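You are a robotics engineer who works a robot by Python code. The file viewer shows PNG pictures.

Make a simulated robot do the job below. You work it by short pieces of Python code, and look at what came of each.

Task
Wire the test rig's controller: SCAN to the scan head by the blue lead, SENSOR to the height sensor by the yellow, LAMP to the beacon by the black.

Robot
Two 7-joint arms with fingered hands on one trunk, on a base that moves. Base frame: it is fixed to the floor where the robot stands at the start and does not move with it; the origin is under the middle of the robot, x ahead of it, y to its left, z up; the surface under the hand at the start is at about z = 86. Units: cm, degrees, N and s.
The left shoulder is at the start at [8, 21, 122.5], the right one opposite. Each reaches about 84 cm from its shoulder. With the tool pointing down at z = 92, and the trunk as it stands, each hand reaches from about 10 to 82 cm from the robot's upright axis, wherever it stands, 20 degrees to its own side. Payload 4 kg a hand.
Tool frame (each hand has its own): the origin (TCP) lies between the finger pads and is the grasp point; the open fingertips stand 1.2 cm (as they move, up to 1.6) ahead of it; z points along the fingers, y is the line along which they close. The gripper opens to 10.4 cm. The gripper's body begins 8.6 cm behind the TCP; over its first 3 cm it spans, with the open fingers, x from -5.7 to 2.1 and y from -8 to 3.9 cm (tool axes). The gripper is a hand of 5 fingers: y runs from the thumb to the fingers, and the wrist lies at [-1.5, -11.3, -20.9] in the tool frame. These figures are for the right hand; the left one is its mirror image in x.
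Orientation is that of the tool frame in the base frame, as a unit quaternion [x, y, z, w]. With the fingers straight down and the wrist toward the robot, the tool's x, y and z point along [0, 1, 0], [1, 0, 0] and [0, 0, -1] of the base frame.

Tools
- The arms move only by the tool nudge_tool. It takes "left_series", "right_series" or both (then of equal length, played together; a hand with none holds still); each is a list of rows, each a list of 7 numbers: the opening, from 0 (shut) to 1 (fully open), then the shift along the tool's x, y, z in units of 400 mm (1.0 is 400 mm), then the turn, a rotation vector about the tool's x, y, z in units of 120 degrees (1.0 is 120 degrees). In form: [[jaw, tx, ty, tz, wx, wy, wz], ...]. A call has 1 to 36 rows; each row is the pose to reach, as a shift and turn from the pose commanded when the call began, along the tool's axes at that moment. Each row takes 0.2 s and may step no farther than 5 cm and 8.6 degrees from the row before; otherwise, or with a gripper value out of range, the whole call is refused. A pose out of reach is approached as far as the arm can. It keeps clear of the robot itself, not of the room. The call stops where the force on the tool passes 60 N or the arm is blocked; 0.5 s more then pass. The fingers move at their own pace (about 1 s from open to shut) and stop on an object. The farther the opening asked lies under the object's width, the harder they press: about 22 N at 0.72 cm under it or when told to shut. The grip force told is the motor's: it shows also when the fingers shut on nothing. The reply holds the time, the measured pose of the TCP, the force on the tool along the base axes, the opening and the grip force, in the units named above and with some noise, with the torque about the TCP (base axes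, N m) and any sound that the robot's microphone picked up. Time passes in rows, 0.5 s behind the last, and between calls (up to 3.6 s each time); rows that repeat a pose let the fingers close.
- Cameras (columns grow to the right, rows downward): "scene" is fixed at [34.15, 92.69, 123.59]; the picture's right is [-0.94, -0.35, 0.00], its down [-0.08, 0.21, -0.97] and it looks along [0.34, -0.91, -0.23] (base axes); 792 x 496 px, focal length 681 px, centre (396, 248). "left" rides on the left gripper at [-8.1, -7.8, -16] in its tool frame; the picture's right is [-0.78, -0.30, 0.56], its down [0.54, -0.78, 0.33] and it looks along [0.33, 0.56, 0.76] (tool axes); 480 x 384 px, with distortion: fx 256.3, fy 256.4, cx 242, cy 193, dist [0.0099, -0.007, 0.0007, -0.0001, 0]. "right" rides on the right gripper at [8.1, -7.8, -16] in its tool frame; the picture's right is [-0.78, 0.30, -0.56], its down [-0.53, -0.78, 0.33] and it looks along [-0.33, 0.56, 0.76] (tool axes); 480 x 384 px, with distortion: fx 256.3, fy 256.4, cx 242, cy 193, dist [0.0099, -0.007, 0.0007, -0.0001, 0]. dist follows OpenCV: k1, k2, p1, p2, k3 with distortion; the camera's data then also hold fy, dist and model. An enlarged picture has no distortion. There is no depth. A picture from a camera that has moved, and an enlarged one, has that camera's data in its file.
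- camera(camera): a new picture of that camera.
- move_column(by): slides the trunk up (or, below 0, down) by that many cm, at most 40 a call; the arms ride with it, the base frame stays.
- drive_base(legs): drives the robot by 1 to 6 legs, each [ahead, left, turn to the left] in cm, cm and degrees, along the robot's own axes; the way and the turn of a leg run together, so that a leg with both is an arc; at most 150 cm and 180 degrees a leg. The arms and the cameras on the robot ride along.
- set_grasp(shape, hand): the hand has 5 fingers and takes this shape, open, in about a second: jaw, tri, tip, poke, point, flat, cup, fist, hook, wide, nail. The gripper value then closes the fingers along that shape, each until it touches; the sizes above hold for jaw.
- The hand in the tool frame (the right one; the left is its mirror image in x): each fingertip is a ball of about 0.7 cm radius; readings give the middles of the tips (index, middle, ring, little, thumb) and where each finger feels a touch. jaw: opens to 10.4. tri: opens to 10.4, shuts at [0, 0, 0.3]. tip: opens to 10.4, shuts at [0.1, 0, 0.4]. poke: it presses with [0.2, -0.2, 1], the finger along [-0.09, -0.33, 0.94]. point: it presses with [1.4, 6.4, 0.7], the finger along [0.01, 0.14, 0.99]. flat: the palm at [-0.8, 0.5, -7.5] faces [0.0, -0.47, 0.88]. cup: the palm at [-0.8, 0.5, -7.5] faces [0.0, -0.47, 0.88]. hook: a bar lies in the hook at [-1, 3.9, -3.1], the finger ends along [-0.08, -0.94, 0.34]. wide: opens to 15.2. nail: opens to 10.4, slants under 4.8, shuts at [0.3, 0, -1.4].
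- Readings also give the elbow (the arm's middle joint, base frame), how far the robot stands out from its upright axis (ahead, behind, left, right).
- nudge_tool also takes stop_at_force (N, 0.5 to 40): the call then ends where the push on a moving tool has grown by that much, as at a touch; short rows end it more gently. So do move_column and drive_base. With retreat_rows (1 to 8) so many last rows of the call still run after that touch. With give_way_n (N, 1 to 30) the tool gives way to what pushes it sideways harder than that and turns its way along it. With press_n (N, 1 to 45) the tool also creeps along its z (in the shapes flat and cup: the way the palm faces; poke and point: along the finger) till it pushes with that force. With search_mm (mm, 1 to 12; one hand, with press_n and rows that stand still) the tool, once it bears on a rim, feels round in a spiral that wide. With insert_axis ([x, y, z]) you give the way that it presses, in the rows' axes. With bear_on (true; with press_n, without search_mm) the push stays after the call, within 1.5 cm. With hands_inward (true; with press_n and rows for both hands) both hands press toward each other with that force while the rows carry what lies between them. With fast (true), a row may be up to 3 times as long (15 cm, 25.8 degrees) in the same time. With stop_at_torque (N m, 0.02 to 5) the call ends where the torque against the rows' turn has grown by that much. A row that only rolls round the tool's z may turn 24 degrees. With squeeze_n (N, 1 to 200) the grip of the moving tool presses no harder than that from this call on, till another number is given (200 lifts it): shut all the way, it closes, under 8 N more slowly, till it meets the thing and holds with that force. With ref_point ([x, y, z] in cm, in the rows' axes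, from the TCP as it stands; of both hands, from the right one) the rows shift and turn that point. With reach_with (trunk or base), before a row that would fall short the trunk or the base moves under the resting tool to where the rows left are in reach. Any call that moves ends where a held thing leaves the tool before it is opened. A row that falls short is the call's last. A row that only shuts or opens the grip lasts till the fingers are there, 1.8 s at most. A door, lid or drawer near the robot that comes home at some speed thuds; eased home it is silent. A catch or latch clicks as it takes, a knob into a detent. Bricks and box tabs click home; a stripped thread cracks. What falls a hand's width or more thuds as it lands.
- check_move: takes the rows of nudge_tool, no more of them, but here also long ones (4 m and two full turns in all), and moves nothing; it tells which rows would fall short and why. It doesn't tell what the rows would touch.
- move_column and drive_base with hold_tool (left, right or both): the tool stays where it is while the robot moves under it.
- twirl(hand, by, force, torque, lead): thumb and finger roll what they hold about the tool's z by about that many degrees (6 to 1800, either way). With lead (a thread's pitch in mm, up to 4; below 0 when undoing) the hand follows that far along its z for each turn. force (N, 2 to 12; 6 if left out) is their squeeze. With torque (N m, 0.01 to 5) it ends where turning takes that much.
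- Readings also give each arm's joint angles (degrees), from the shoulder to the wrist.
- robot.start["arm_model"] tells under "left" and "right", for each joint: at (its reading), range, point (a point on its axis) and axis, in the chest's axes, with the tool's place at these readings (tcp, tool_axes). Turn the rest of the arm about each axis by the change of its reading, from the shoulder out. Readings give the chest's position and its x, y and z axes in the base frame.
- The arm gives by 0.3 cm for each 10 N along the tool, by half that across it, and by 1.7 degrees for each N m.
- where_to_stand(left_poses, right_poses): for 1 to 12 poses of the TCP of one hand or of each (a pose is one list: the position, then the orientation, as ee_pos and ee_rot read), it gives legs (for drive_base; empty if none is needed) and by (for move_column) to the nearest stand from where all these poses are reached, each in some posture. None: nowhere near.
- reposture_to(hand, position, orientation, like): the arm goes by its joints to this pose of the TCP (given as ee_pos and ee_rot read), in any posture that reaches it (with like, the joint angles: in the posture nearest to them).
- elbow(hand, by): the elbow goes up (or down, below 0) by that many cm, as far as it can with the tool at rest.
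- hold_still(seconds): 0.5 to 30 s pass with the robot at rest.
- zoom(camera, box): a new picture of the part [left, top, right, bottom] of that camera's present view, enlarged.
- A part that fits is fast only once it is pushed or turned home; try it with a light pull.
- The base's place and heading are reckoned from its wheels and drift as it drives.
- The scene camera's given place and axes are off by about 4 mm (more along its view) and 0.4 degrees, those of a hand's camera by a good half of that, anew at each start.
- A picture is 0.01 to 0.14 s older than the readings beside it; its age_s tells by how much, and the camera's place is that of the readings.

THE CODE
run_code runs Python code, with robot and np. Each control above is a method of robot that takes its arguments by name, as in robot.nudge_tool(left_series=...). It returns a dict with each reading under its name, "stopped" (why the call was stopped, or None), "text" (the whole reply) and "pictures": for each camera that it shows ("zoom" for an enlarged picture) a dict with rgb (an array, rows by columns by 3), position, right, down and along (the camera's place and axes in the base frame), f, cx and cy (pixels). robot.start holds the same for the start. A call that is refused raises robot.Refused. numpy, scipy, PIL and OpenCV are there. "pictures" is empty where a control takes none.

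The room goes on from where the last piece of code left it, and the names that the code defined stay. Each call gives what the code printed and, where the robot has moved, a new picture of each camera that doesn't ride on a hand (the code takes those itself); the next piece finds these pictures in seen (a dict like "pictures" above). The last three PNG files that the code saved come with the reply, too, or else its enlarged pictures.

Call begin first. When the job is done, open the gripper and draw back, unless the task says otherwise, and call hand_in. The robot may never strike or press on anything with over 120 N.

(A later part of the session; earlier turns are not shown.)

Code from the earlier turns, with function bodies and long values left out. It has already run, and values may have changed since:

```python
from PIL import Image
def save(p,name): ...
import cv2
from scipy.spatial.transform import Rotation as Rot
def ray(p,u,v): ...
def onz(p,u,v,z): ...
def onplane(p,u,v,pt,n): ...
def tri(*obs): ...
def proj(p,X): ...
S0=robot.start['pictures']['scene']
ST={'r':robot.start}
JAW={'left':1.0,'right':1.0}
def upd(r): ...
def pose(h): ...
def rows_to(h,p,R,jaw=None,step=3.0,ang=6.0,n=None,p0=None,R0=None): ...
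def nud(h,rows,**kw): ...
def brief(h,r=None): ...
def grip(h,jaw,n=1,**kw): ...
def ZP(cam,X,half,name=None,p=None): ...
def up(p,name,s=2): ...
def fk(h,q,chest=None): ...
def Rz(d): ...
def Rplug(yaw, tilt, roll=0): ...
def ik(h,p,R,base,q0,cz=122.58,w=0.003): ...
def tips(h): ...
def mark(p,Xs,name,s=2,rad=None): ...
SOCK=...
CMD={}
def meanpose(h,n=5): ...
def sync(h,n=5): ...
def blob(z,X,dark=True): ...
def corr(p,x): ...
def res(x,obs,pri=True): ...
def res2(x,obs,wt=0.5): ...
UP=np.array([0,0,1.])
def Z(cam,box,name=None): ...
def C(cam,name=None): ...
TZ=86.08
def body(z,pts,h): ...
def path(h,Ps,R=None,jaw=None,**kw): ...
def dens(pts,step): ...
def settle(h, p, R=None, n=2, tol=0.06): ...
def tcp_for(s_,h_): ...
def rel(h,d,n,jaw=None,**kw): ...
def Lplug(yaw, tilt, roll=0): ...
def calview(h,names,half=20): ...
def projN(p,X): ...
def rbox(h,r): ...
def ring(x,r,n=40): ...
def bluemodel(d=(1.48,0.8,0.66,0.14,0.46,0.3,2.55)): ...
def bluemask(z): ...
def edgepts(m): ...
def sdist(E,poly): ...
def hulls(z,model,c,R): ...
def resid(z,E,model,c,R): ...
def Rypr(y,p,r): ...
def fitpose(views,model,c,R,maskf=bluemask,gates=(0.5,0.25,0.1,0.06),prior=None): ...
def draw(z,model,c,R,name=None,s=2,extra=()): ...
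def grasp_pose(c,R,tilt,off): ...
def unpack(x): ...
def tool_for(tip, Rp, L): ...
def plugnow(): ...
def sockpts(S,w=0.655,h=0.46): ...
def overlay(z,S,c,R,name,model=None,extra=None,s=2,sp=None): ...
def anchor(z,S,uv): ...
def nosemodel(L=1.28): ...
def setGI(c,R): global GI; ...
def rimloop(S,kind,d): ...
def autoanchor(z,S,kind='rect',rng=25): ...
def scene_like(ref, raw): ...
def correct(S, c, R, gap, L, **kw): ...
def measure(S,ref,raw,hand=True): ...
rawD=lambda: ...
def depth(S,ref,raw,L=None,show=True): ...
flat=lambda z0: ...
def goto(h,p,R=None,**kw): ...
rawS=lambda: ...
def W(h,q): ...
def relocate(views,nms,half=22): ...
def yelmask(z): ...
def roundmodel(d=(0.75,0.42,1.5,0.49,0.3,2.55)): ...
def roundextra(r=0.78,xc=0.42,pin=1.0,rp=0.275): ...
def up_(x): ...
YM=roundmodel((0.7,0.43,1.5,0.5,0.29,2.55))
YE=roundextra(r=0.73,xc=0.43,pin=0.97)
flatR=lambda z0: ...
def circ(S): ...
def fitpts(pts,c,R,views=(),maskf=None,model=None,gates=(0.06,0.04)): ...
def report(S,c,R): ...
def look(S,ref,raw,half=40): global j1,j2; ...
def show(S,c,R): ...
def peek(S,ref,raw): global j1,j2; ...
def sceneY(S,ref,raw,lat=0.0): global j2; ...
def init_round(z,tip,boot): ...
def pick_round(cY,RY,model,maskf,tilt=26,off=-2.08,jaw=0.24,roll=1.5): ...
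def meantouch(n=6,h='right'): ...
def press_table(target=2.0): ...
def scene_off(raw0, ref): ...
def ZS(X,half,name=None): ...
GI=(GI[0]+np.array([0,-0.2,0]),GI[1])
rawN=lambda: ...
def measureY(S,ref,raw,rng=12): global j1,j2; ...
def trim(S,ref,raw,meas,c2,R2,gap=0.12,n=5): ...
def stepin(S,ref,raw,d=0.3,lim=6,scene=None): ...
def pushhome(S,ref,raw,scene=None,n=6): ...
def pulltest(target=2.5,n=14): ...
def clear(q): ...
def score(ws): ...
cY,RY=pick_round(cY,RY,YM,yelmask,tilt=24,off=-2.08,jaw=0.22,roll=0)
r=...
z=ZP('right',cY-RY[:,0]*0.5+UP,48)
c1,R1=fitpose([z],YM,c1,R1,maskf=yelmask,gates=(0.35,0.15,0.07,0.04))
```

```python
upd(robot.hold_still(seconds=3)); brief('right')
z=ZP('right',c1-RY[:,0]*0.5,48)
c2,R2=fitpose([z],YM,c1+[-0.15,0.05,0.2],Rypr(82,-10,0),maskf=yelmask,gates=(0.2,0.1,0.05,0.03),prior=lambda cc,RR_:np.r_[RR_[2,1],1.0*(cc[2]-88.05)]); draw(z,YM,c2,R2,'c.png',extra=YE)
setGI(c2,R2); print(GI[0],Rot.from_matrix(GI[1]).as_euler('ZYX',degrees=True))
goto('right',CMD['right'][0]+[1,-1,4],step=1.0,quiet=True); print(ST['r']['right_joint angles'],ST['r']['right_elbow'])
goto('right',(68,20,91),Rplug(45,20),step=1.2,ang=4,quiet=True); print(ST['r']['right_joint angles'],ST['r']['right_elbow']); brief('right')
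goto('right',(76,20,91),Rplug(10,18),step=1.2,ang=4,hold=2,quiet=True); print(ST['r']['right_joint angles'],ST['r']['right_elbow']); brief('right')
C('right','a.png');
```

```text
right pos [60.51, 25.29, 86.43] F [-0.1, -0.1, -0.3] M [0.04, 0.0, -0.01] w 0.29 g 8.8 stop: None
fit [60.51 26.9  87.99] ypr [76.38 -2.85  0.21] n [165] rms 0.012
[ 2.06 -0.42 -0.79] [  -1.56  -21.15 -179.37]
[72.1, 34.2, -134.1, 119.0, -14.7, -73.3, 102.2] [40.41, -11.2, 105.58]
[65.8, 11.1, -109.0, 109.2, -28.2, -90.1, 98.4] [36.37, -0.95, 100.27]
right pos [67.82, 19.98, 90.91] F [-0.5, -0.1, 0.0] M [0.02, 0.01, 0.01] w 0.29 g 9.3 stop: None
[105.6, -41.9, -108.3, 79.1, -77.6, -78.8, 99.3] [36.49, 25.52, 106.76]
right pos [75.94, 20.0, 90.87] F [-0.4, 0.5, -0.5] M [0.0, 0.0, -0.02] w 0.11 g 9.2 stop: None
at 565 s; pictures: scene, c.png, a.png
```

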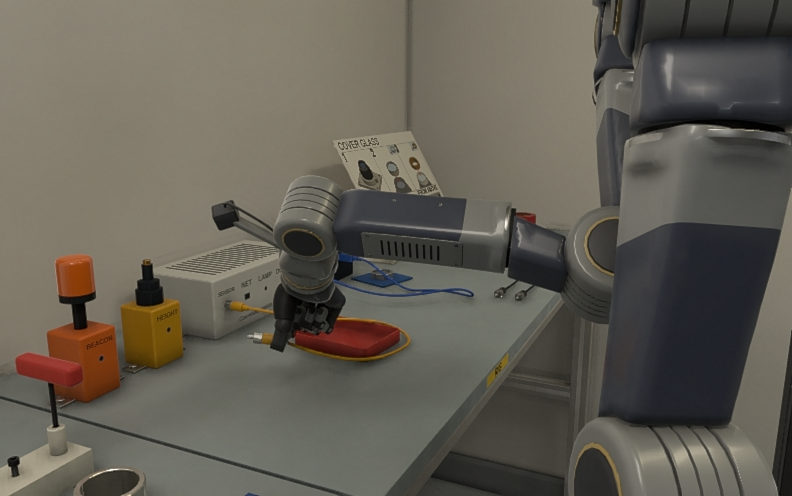

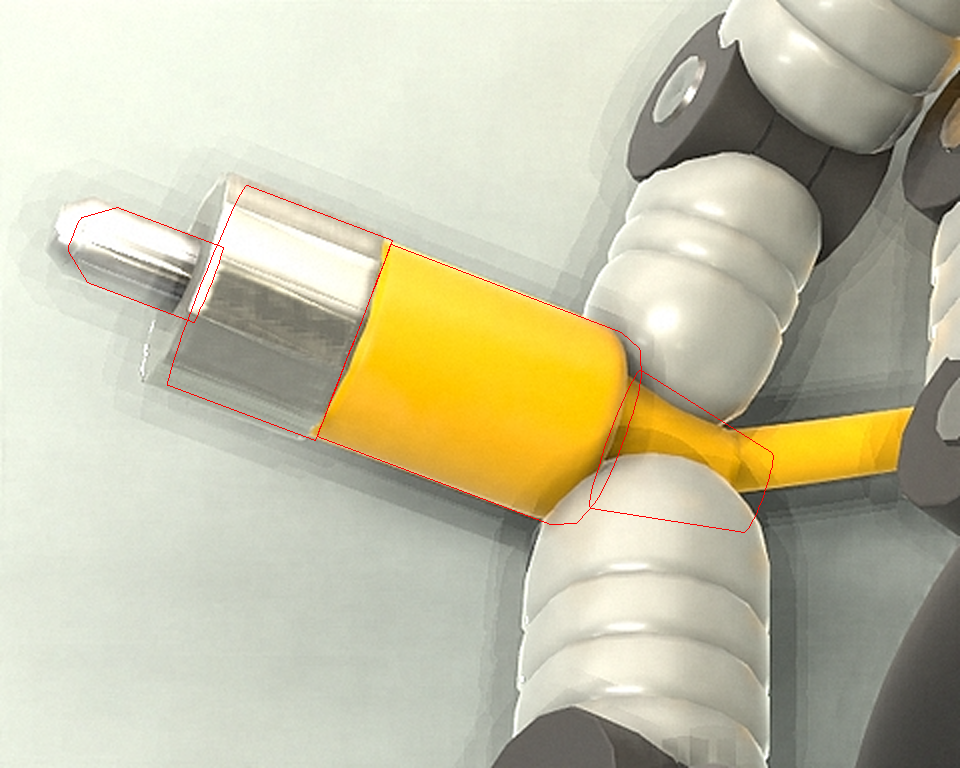

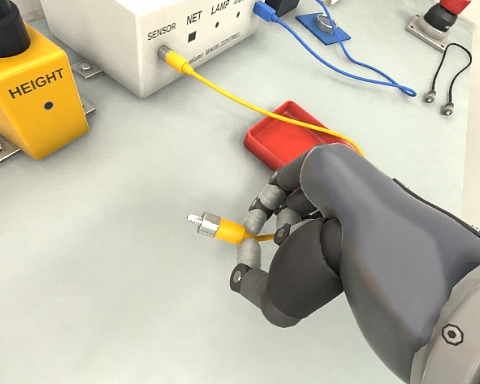

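```python
base=ST['r']['robot x, y, heading']; q0=np.array(ST['r']['right_joint angles']); cz=ST['r']['chest position'][2]; print(cz)
for cz_ in (cz,122.6,116):
  for roll in (0,20):
    for qq in (q0,np.array([-37,60,40,38,-77,-87,122.])):
        q,e,el=ik('right',(91,19.6,89.6),Rplug(-5,14,roll),base,qq,cz=cz_); print(cz_,roll,q.round(0),round(e,2),el.round(0))
r=robot.check_move(right_series=rows_to('right',(91,19.6,89.6),Rplug(-5,14,20),n=8)); print(r['text'])
z=ZP('right',plugnow()[0]-plugnow()[1][:,0]*0.2,48); Image.fromarray(cv2.resize(z['rgb'],None,fx=2,fy=2,interpolation=cv2.INTER_CUBIC)).save('a.png')
ZP('scene',plugnow()[0],40,'b.png',p=S0);
```

```text
129.67
129.67 0 [107. -56. -90.  73. -99. -61. 113.] 14.73 [ 37.  31. 113.]
129.67 0 [-22.  70.  36.   2. -74. -83. 134.] 0.67 [ 58.  19. 118.]
129.67 20 [107. -54. -90.  81. -75. -59. 104.] 14.47 [ 37.  30. 112.]
129.67 20 [-30.  64.  63.  32. -75. -74. 112.] 0.0 [ 55.  22. 116.]
122.6 0 [ 107.  -66.  -90.   77. -107.  -63.  109.] 14.19 [ 38.  33. 110.]
122.6 0 [-28.  72.  51.  17. -86. -89. 123.] 0.0 [ 57.  22. 112.]
122.6 20 [107. -65. -90.  85. -84. -61. 100.] 14.32 [ 38.  33. 110.]
122.6 20 [-34.  71.  69.  41. -81. -79. 105.] 0.0 [ 55.  25. 112.]
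116 0 [ 107.  -66.  -98.   80. -105.  -69.  103.] 14.24 [ 38.  33. 104.]
116 0 [-32.  77.  58.  25. -95. -93. 115.] 0.0 [ 56.  25. 108.]
116 20 [107. -66. -97.  89. -85. -68.  97.] 14.64 [ 38.  33. 104.]
116 20 [-36.  78.  72.  45. -87. -84. 101.] 0.0 [ 55.  26. 109.]
right hand would fall short: row 1, 2, 3, 4, 5, 6, 7, 8 (row 1: joint 1 at its end (1 is at the shoulder); short by 0.7 cm and 1.0 degrees; another posture of the arm reaches the last pose; with reach_with the robot looks for a place from which the rows are in reach)
right fingertips at the last pose, as now bent (base frame): [[90.9, 18.5, 90.8], [88.6, 18.0, 95.0], [86.8, 18.2, 95.3], [85.5, 18.4, 95.4], [90.7, 20.0, 91.5]]
at 565 s; pictures: scene, a.png, b.png
```

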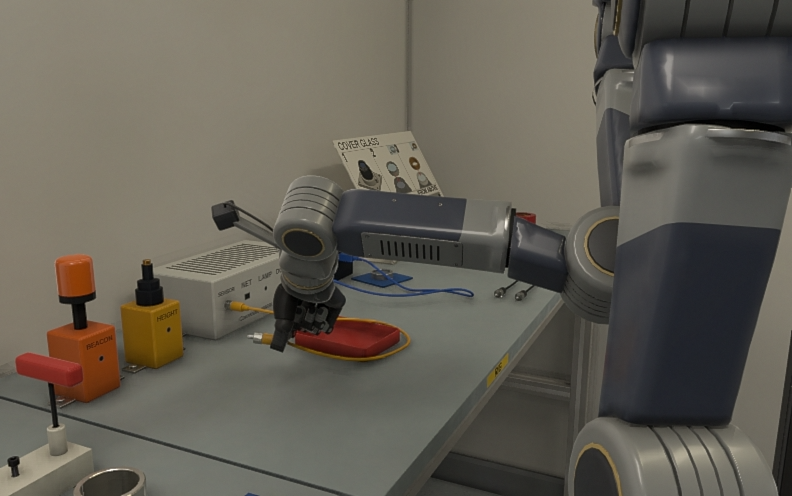

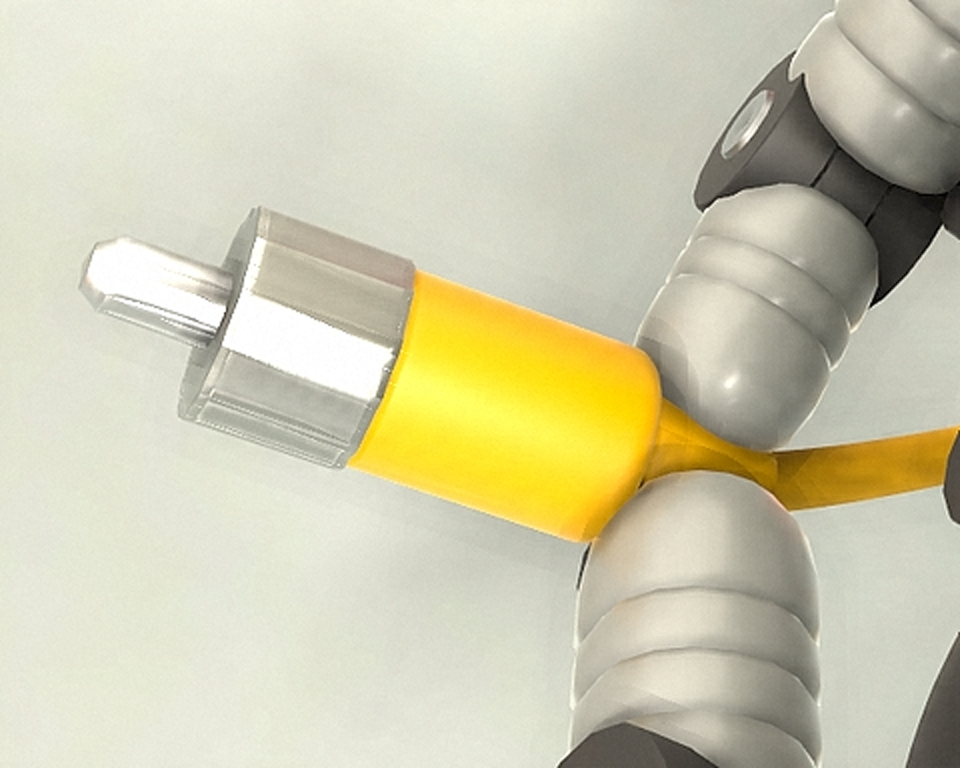

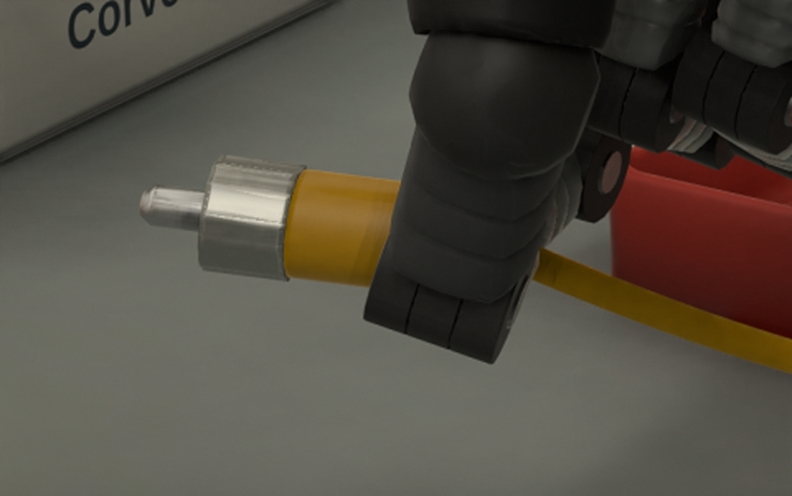

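```python
def path_rows(h,wps,step=4,ang=10):
    p0,R0=CMD[h]; rows=[]; pp,RR=p0,R0
    for p,R in wps:
        p=np.array(p,float); w=Rot.from_matrix(RR.T@R).as_rotvec(degrees=True)
        n=max(1,int(np.ceil(max(np.linalg.norm(p-pp)/step,np.linalg.norm(w)/ang))))
        for k in range(1,n+1):
            pk=pp+(p-pp)*k/n; Rk=RR@Rot.from_rotvec(w*k/n,degrees=True).as_matrix()
            rows.append([float(JAW[h])]+list(map(float,R0.T@(pk-p0)/40))+list(map(float,Rot.from_matrix(R0.T@Rk).as_rotvec(degrees=True)/120)))
        pp,RR=p,R
    return rows
fin=((88,19.6,90),Rplug(-5,14,20))
cands={'a':[((68,20,91),Rplug(45,20)),((75,12,95),Rplug(50,20)),((80,12,95),Rplug(10,18)),fin],
'b':[((68,20,91),Rplug(45,20)),((80,20,93),Rplug(55,20)),((84,19,93),Rplug(10,18)),fin],
'c':[((76,20,92),Rplug(55,20)),((84,19,93),Rplug(55,20)),((84,19,93),Rplug(10,18)),fin],
'd':[((68,20,91),Rplug(45,20)),((65,20,92),Rplug(70,20)),((78,14,95),Rplug(60,20)),((82,14,95),Rplug(10,18)),fin]}
for k,w in cands.items():
    rows=path_rows('right',w,5,14); r=robot.check_move(right_series=rows); print(k,len(rows),r['text'].split('\n')[0][:300])
print([k for k in r.keys()])
```

```text
a 12 every row is in reach
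b 12 right hand would fall short: row 7, 8, 9, 10, 11, 12 (row 7: joint 1 at its end (1 is at the shoulder); short by 0.4 cm and 3.0 degrees; another posture of the arm reaches the last pose; with reach_with the robot looks for a place from which the rows are in reach)
c 12 right hand would fall short: row 6, 7, 8, 9, 10, 11, 12 (row 6: joint 1 at its end (1 is at the shoulder); short by 3.9 cm and 0.0 degrees; another posture of the arm reaches the last pose; with reach_with the robot looks for a place from which the rows are in reach)
d 14 every row is in reach
['stopped', 'text', 'every row is in reach', 'right fingertips at the last pose, as now bent (base frame)', 'pictures']
at 565 s; pictures: scene
```

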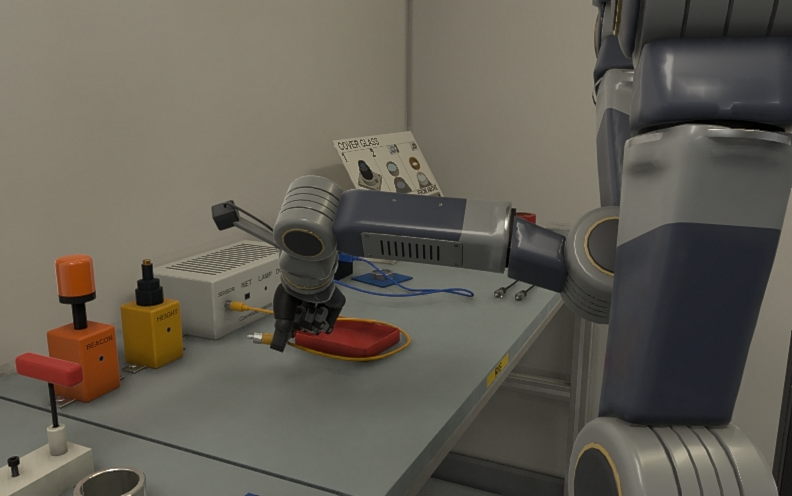

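```python
def st(): print(pose('right')[0],ST['r']['right_joint angles'],ST['r']['right_elbow'],'w',ST['r']['right_width'],'g',ST['r']['right_gripper_force'],'F',ST['r']['right_wrist_force'])
goto('right',(68,20,92),Rplug(45,20),step=1.2,ang=4,quiet=True); st()
goto('right',(75,12,97),Rplug(50,20),step=1.2,ang=4,quiet=True); st()
r=robot.check_move(right_series=path_rows('right',[((80,12,97),Rplug(10,18)),fin],3,6)); print(r['text'].split('\n')[0][:300])
C('right','a.png');
```

```text
[67.75 20.08 92.01] [53.3, -16.2, -77.0, 110.6, -45.1, -75.5, 75.1] [27.48, 11.13, 100.97] w 0.1 g 9.0 F [0.5, -0.3, -0.4]
[74.96 12.08 97.03] [104.7, -21.8, -102.2, 112.9, -29.6, -74.4, 39.2] [34.7, 16.5, 101.64] w 0.1 g 9.0 F [1.0, 0.6, -0.2]
right hand would fall short: row 4, 5, 6, 7, 8, 9, 10, 11, 12 (row 4: joint 1 at its end (1 is at the shoulder); short by 0.3 cm and 2.0 degrees; another posture of the arm reaches the last pose; with reach_with the robot looks for a place from which the rows are in reach)
at 570 s; pictures: scene, a.png
```

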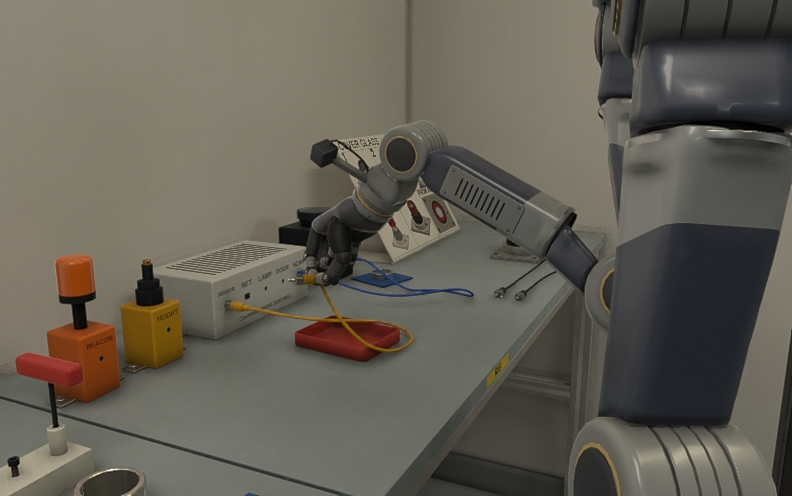

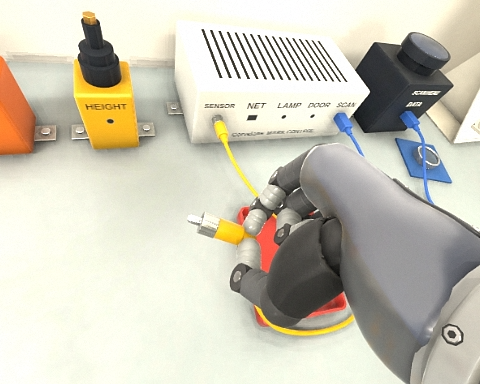

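```python
cands={'a':[((73,6,98),Rplug(70,20)),((82,8,99),Rplug(60,20)),((83,12,97),Rplug(10,18)),fin],
'b':[((72,10,97),Rplug(75,20)),((82,10,99),Rplug(70,20)),((83,12,97),Rplug(10,18)),fin],
'c':[((73,4,98),Rplug(50,20)),((82,5,99),Rplug(40,20)),((83,12,97),Rplug(10,18)),fin],
'd':[((70,8,97),Rplug(65,20)),((74,5,99),Rplug(70,20)),((83,8,99),Rplug(55,20)),((83,12,97),Rplug(10,18)),fin]}
for k,w in cands.items():
    rows=path_rows('right',w,2.5,6); r=robot.check_move(right_series=rows[:36]); print(k,len(rows),r['text'].split('\n')[0][:200])
```

```text
a 22 right hand would fall short: row 2, 3, 4, 5, 6, 7, 8, 9, 10, 11, 12, 13, 14, 15, 16, 17, 18, 19, 20, 21, 22 (row 2: joint 1 at its end (1 is at the shoulder); short by 0.6 cm and 2.0 degrees; another 
b 26 every row is in reach
c 19 right hand would fall short: row 3, 4, 5, 6, 7, 8, 9, 10, 11, 12, 13, 14, 15, 16, 17, 18, 19 (row 3: joint 1 at its end (1 is at the shoulder); short by 0.4 cm and 0.0 degrees; another posture of the 
d 23 every row is in reach
at 570 s; pictures: scene
```

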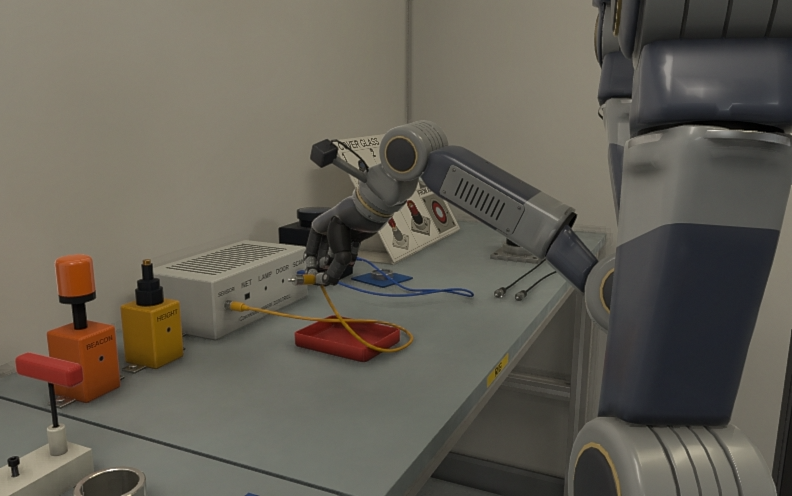

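```python
goto('right',(72,10,97),Rplug(75,20),step=2.5,ang=6,quiet=True); st()
if ST['r']['right_joint angles'][1]>0:
    goto('right',(81,10,99),Rplug(70,20),step=2.5,ang=6,quiet=True); st()
r=robot.check_move(right_series=path_rows('right',[((83,12,97),Rplug(10,18)),fin],2.5,6)); print(r['text'].split('\n')[0][:300])
C('right','a.png');
```

```text
[72.   10.02 96.99] [105.6, -13.5, -90.2, 118.5, 1.8, -79.2, 8.4] [33.97, 13.34, 100.42] w 0.09 g 9.5 F [0.2, 0.2, -1.0]
right hand would fall short: row 4, 5, 6, 7, 8, 9, 10, 11, 12, 13, 14, 15, 16 (row 4: joint 1 at its end (1 is at the shoulder); short by 0.7 cm and 3.0 degrees; another posture of the arm reaches the last pose; with reach_with the robot looks for a place from which the rows are in reach)
at 571 s; pictures: scene, a.png
```

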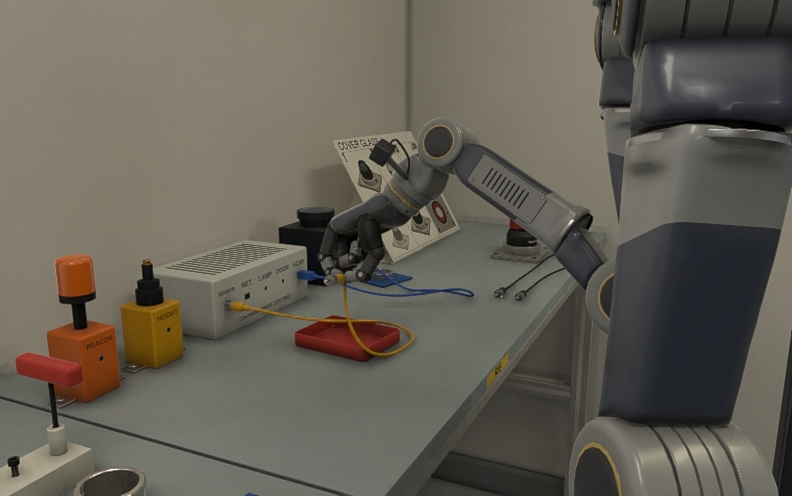

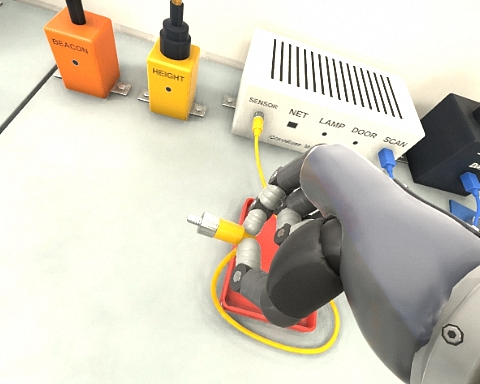

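```python
w=[((82,10,99),Rplug(70,20)),((83,12,97),Rplug(10,18)),fin]
r=robot.check_move(right_series=path_rows('right',w,2.5,6)); print(r['text'].split('\n')[0][:300])
if 'every row is in reach' in r['text']:
    goto('right',*w[0],step=2.5,ang=6,quiet=True); st()
    r=robot.check_move(right_series=path_rows('right',w[1:],2.5,6)); print(r['text'].split('\n')[0][:300])
C('right','a.png');
```

```text
every row is in reach
[81.97  9.74 98.82] [50.6, 33.7, -60.8, 100.4, 17.5, -75.6, 51.9] [44.79, -6.55, 103.82] w 0.0 g 8.9 F [0.4, 0.4, -0.6]
every row is in reach
at 574 s; pictures: scene, a.png
```

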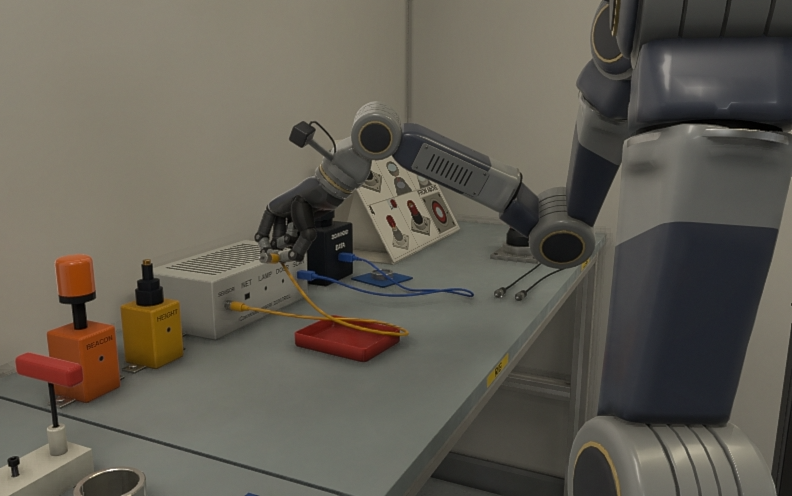

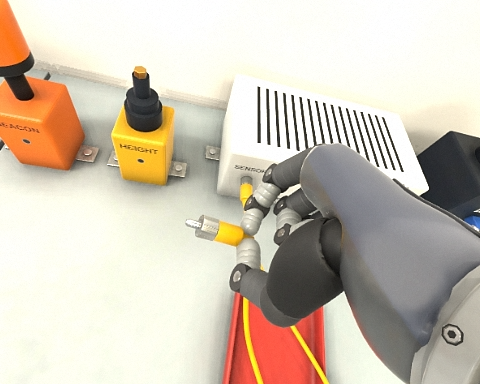

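```python
goto('right',(83,13,97),Rplug(10,18),step=1.5,ang=4,quiet=True); st()
goto('right',(84,19.5,92),Rplug(-5,14,0),step=1.0,ang=3,hold=2,quiet=True); st()
r=upd(robot.move_column(by=-7,hold_tool='right')); sync('right'); st(); meantouch(3)
c,R=plugnow()
j1=ZP('right',c,50); Image.fromarray(cv2.resize(j1['rgb'],None,fx=2,fy=2,interpolation=cv2.INTER_CUBIC)).save('a.png')
j2=ZP('scene',c,36,'b.png',p=S0);
```

```text
[83.02 12.84 97.07] [11.3, 42.2, -48.7, 78.1, -11.0, -110.7, 117.2] [53.7, 2.34, 106.16] w 0.0 g 9.4 F [0.1, 0.2, 0.0]
[84.04 19.29 92.01] [-9.2, 52.3, -40.2, 46.1, -4.4, -109.2, 137.0] [57.34, 10.29, 110.07] w 0.0 g 9.2 F [0.2, -0.1, -0.6]
[84.11 19.41 91.86] [-19.5, 51.9, -11.3, 53.2, -30.9, -115.3, 121.1] [55.17, 14.89, 102.46] w 0.0 g 8.9 F [-0.6, -0.2, -0.8]
touch [ 0.49  0.1  -1.12] [ 0.39 -0.71 -0.99] tips [0.56, 0.49, -1.31] [0.18, -1.12, -1.53] w 0.0 g 9.2
at 588 s; pictures: scene, a.png, b.png
```

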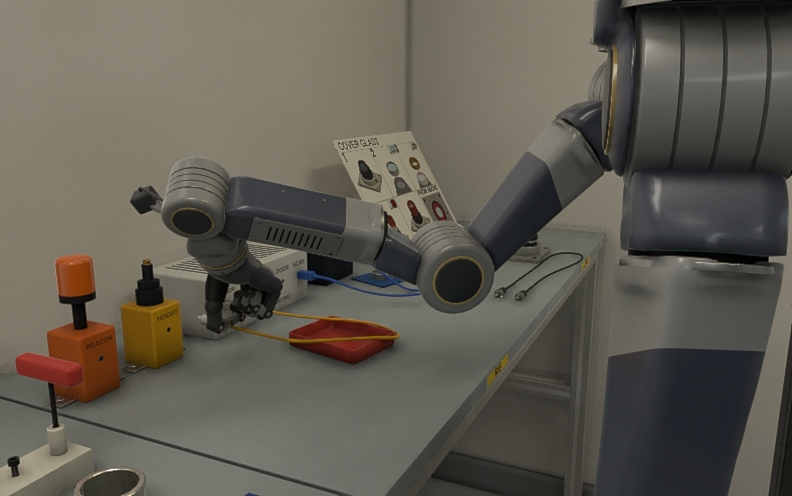

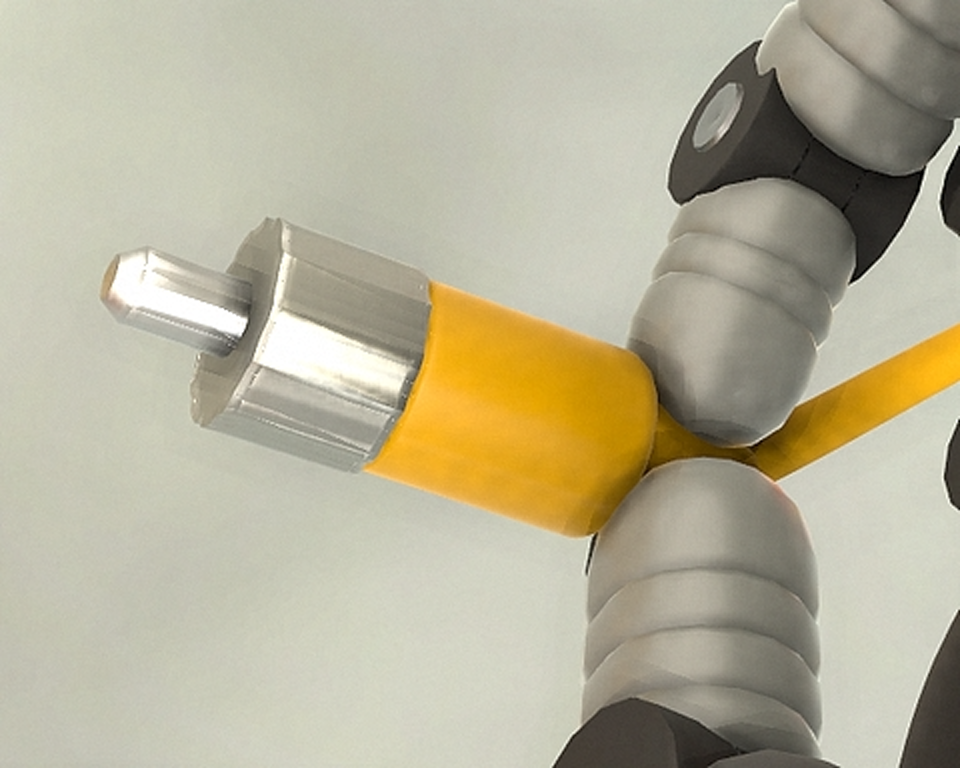

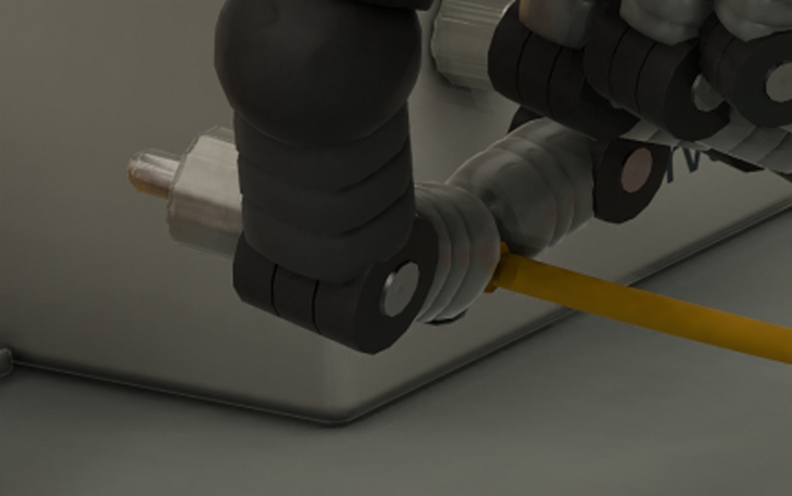

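```python
z=Z('scene',[270,295,420,389],'a.png')
p=C('right','b.png')
for nm,im in (('start',robot.start['pictures']['scene']),):
    Image.fromarray(cv2.resize(im['rgb'][295:389,270:420],(792,496),interpolation=cv2.INTER_CUBIC)).save('c.png')
```

```text
at 588 s; pictures: a.png, b.png, c.png
```

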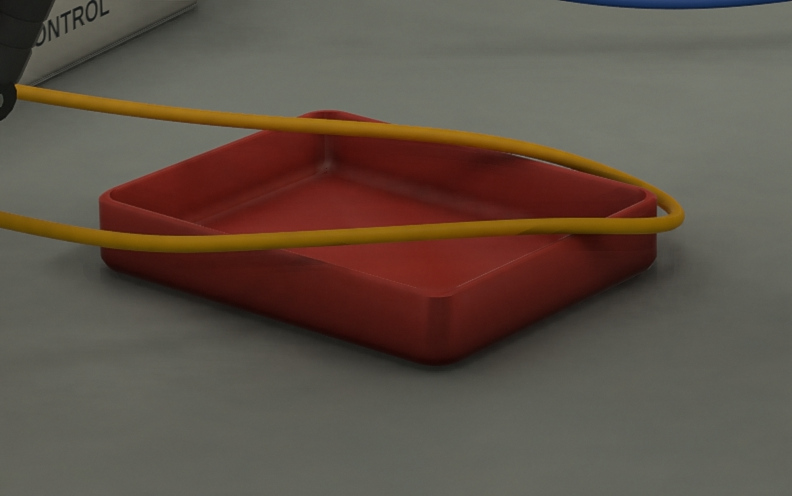

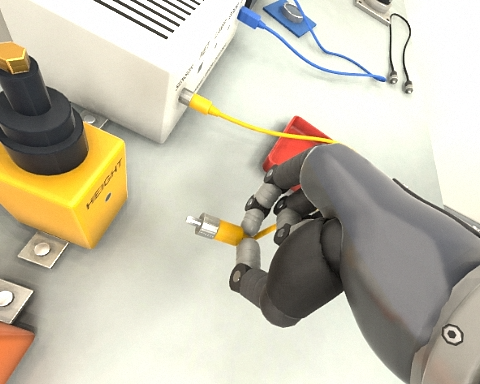

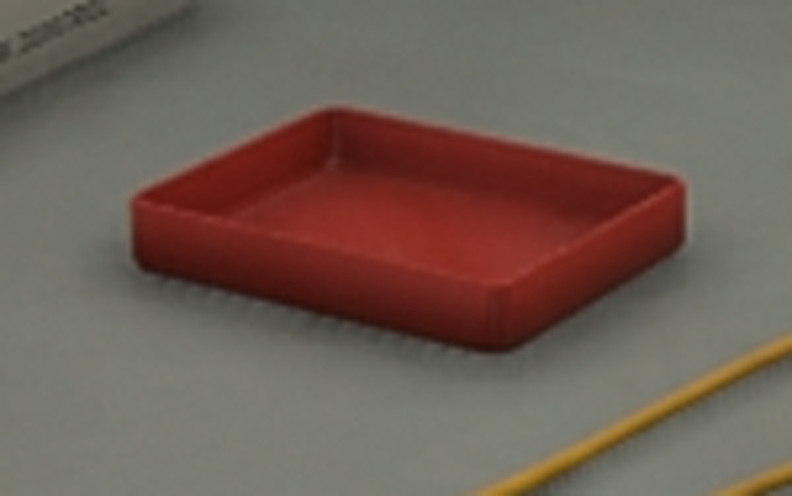

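```python
r=upd(robot.elbow(hand='right',by=6)); st()
w=[((82,16.5,96),Rplug(5,14)),((81.5,15.5,102),Rplug(12,14))]
r=robot.check_move(right_series=path_rows('right',w,1.0,3)); print(r['text'].split('\n')[0][:300])
goto('right',*w[0],step=1.0,ang=3,quiet=True); st(); Z('scene',[230,260,440,392],'a.png')
goto('right',*w[1],step=1.0,ang=3,hold=2,quiet=True); st(); Z('scene',[230,260,440,392],'b.png');
```

```text
[84.09 19.45 91.89] [-48.2, 63.4, 60.7, 53.4, -90.4, -92.0, 107.5] [48.8, 28.06, 107.98] w 0.0 g 8.7 F [0.2, -0.1, -0.8]
every row is in reach
[81.93 16.4  96.07] [-55.4, 60.1, 61.3, 74.4, -87.6, -87.7, 84.9] [45.58, 28.8, 107.12] w 0.0 g 9.1 F [0.2, -0.4, 1.3]
[ 81.5   15.32 102.22] [-56.1, 64.4, 58.8, 82.8, -88.4, -88.3, 69.7] [45.82, 29.84, 108.71] w 0.0 g 9.3 F [-0.7, -0.9, 0.6]
at 593 s; pictures: scene, a.png, b.png
```

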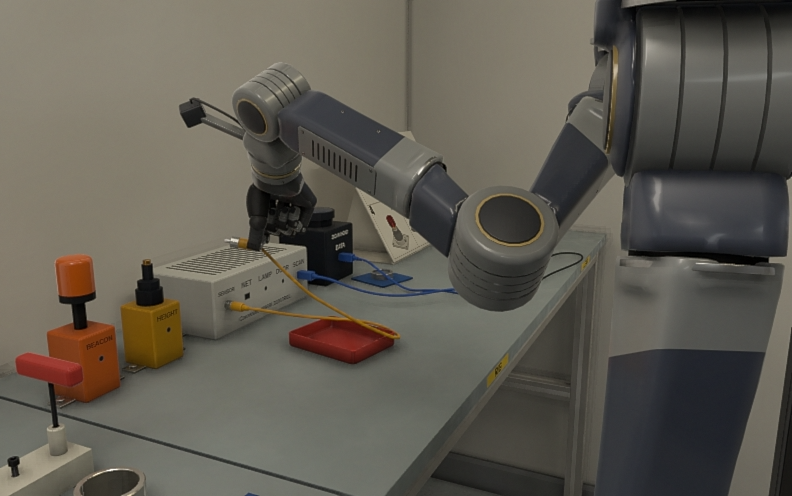

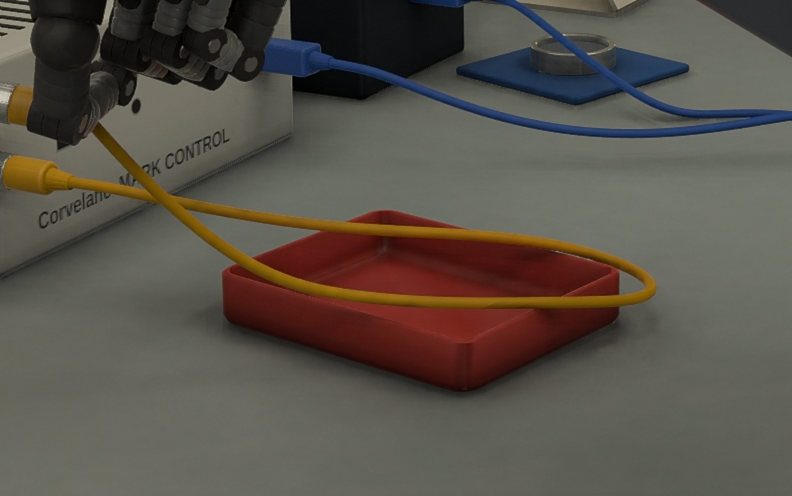

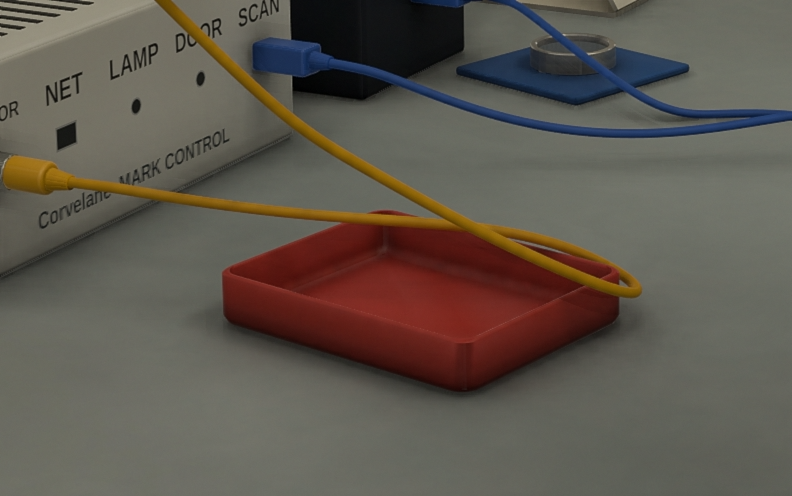

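```python
w=[((77,11,107),Rplug(25,14)),((77,10,111),Rplug(25,14))]
r=robot.check_move(right_series=path_rows('right',w,1.0,3)); print(r['text'].split('\n')[0][:300])
goto('right',*w[0],step=1.0,ang=3,hold=1,quiet=True); st(); Z('scene',[230,260,440,392],'a.png')
goto('right',*w[1],step=0.6,ang=3,hold=2,quiet=True); st(); Z('scene',[230,260,440,392],'b.png');
```

```text
every row is in reach
[ 76.99  10.79 106.99] [-58.4, 66.0, 58.1, 103.6, -82.8, -87.0, 39.5] [45.32, 30.55, 109.46] w 0.0 g 8.7 F [-0.2, 0.2, -0.2]
[ 76.98   9.79 111.21] [-54.9, 71.9, 53.5, 102.6, -86.4, -90.1, 34.8] [47.33, 31.2, 112.25] w 0.0 g 8.8 F [0.2, 0.5, -0.1]
at 599 s; pictures: scene, a.png, b.png
```

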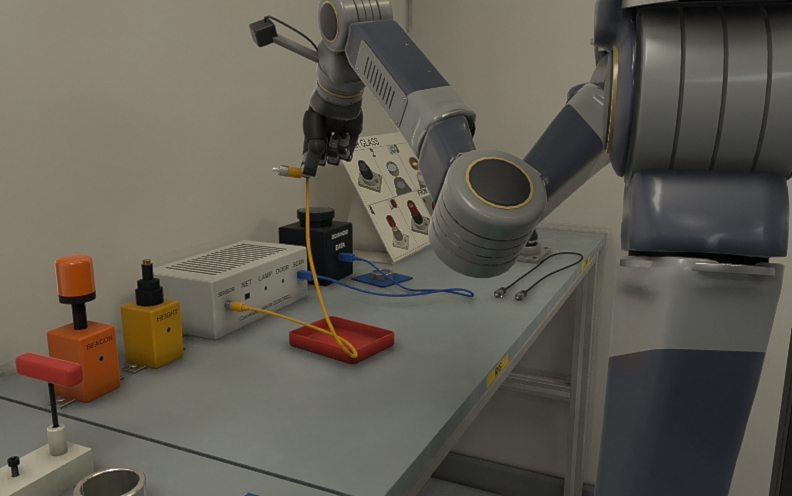

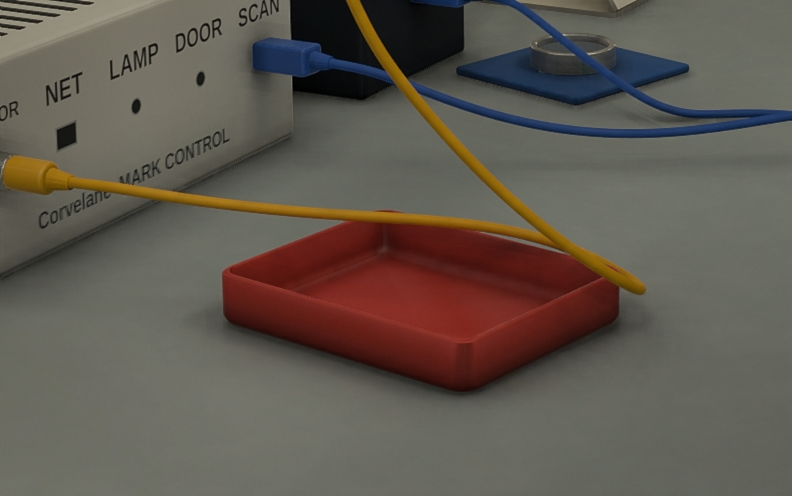

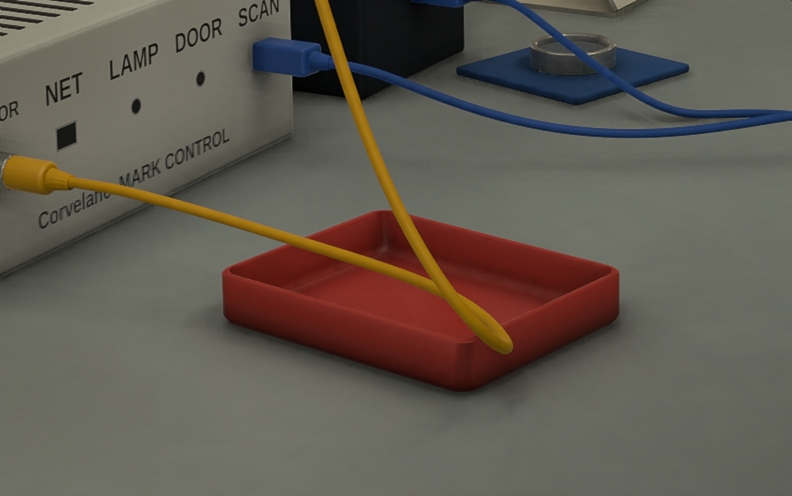

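```python
w=[((83,22,111),Rplug(15,14)),((85,22,102),Rplug(5,14)),((85,20,93),Rplug(-5,14))]
r=robot.check_move(right_series=path_rows('right',w,2.0,3)); print(r['text'].split('\n')[0][:300])
goto('right',*w[0],step=0.8,ang=3,hold=2,quiet=True); st(); Z('scene',[200,260,440,410],'a.png')
goto('right',*w[1],step=0.8,ang=3,hold=2,quiet=True); st(); Z('scene',[200,260,440,410],'b.png');
```

```text
every row is in reach
[ 82.95  21.76 111.08] [-54.2, 77.9, 50.5, 69.9, -94.2, -96.8, 70.4] [48.0, 31.55, 114.74] w 0.0 g 9.0 F [1.0, 0.3, 0.7]
[ 85.09  21.83 102.09] [-50.4, 71.2, 54.7, 59.3, -92.0, -94.7, 90.0] [49.39, 29.89, 111.68] w 0.0 g 8.9 F [-0.5, 0.0, -0.7]
at 606 s; pictures: scene, a.png, b.png
```

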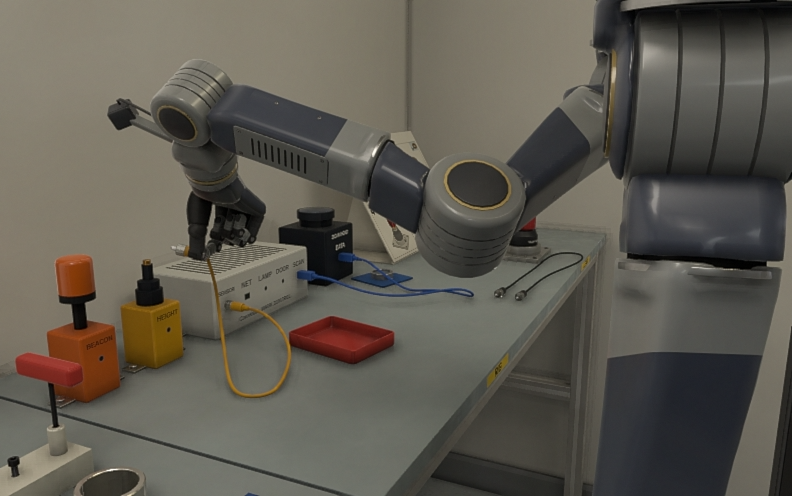

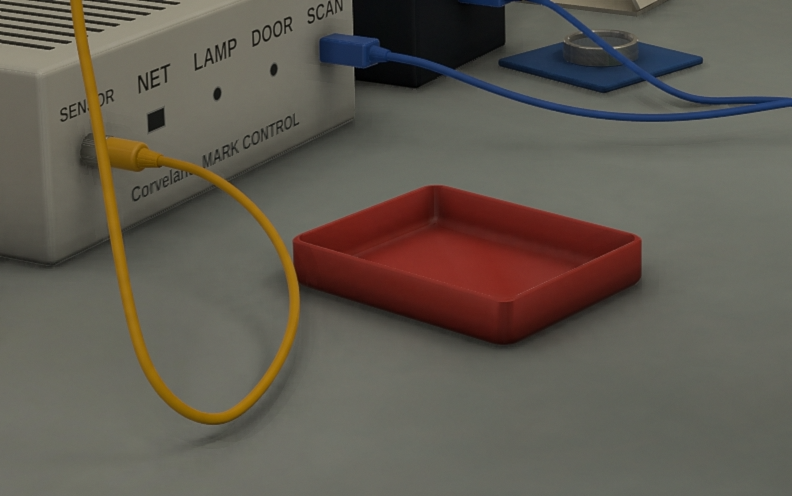

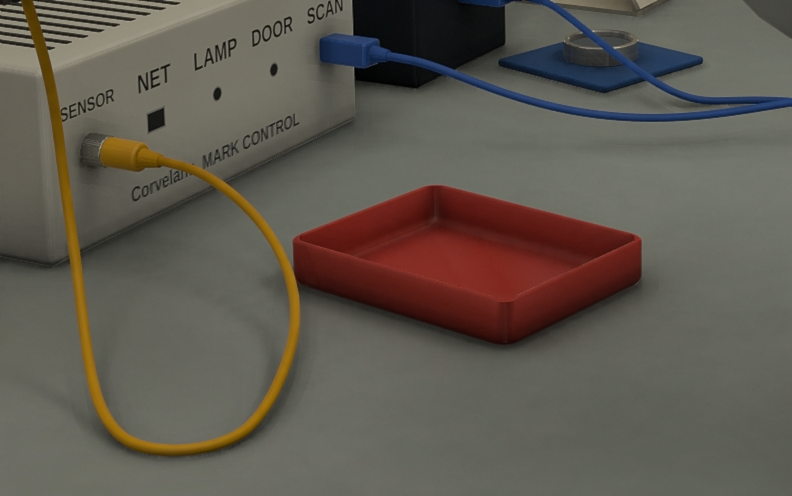

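```python
goto('right',(85,20.3,90),Rplug(-3,12),step=0.8,ang=3,hold=3,quiet=True); st(); meantouch(3)
c,R=plugnow(); S=SOCK['HEIGHT']; print(S,c)
j1=ZP('right',c,50); Image.fromarray(cv2.resize(j1['rgb'],None,fx=2,fy=2,interpolation=cv2.INTER_CUBIC)).save('a.png')
j2=ZP('scene',(c+S)/2,60,'b.png',p=S0); C('right','c.png');
```

```text
[85.09 20.06 90.1 ] [-45.7, 62.9, 59.0, 48.1, -88.4, -90.7, 107.5] [49.77, 27.14, 107.99] w 0.0 g 9.2 F [-0.4, -0.7, 0.3]
touch [ 0.52  0.   -1.  ] [ 0.5  -0.71 -0.97] tips [0.56, 0.49, -1.31] [0.18, -1.12, -1.53] w 0.0 g 9.0
[94.13 19.3  91.  ] [86.96 20.39 91.32]
at 611 s; pictures: scene, a.png, b.png, c.png
```

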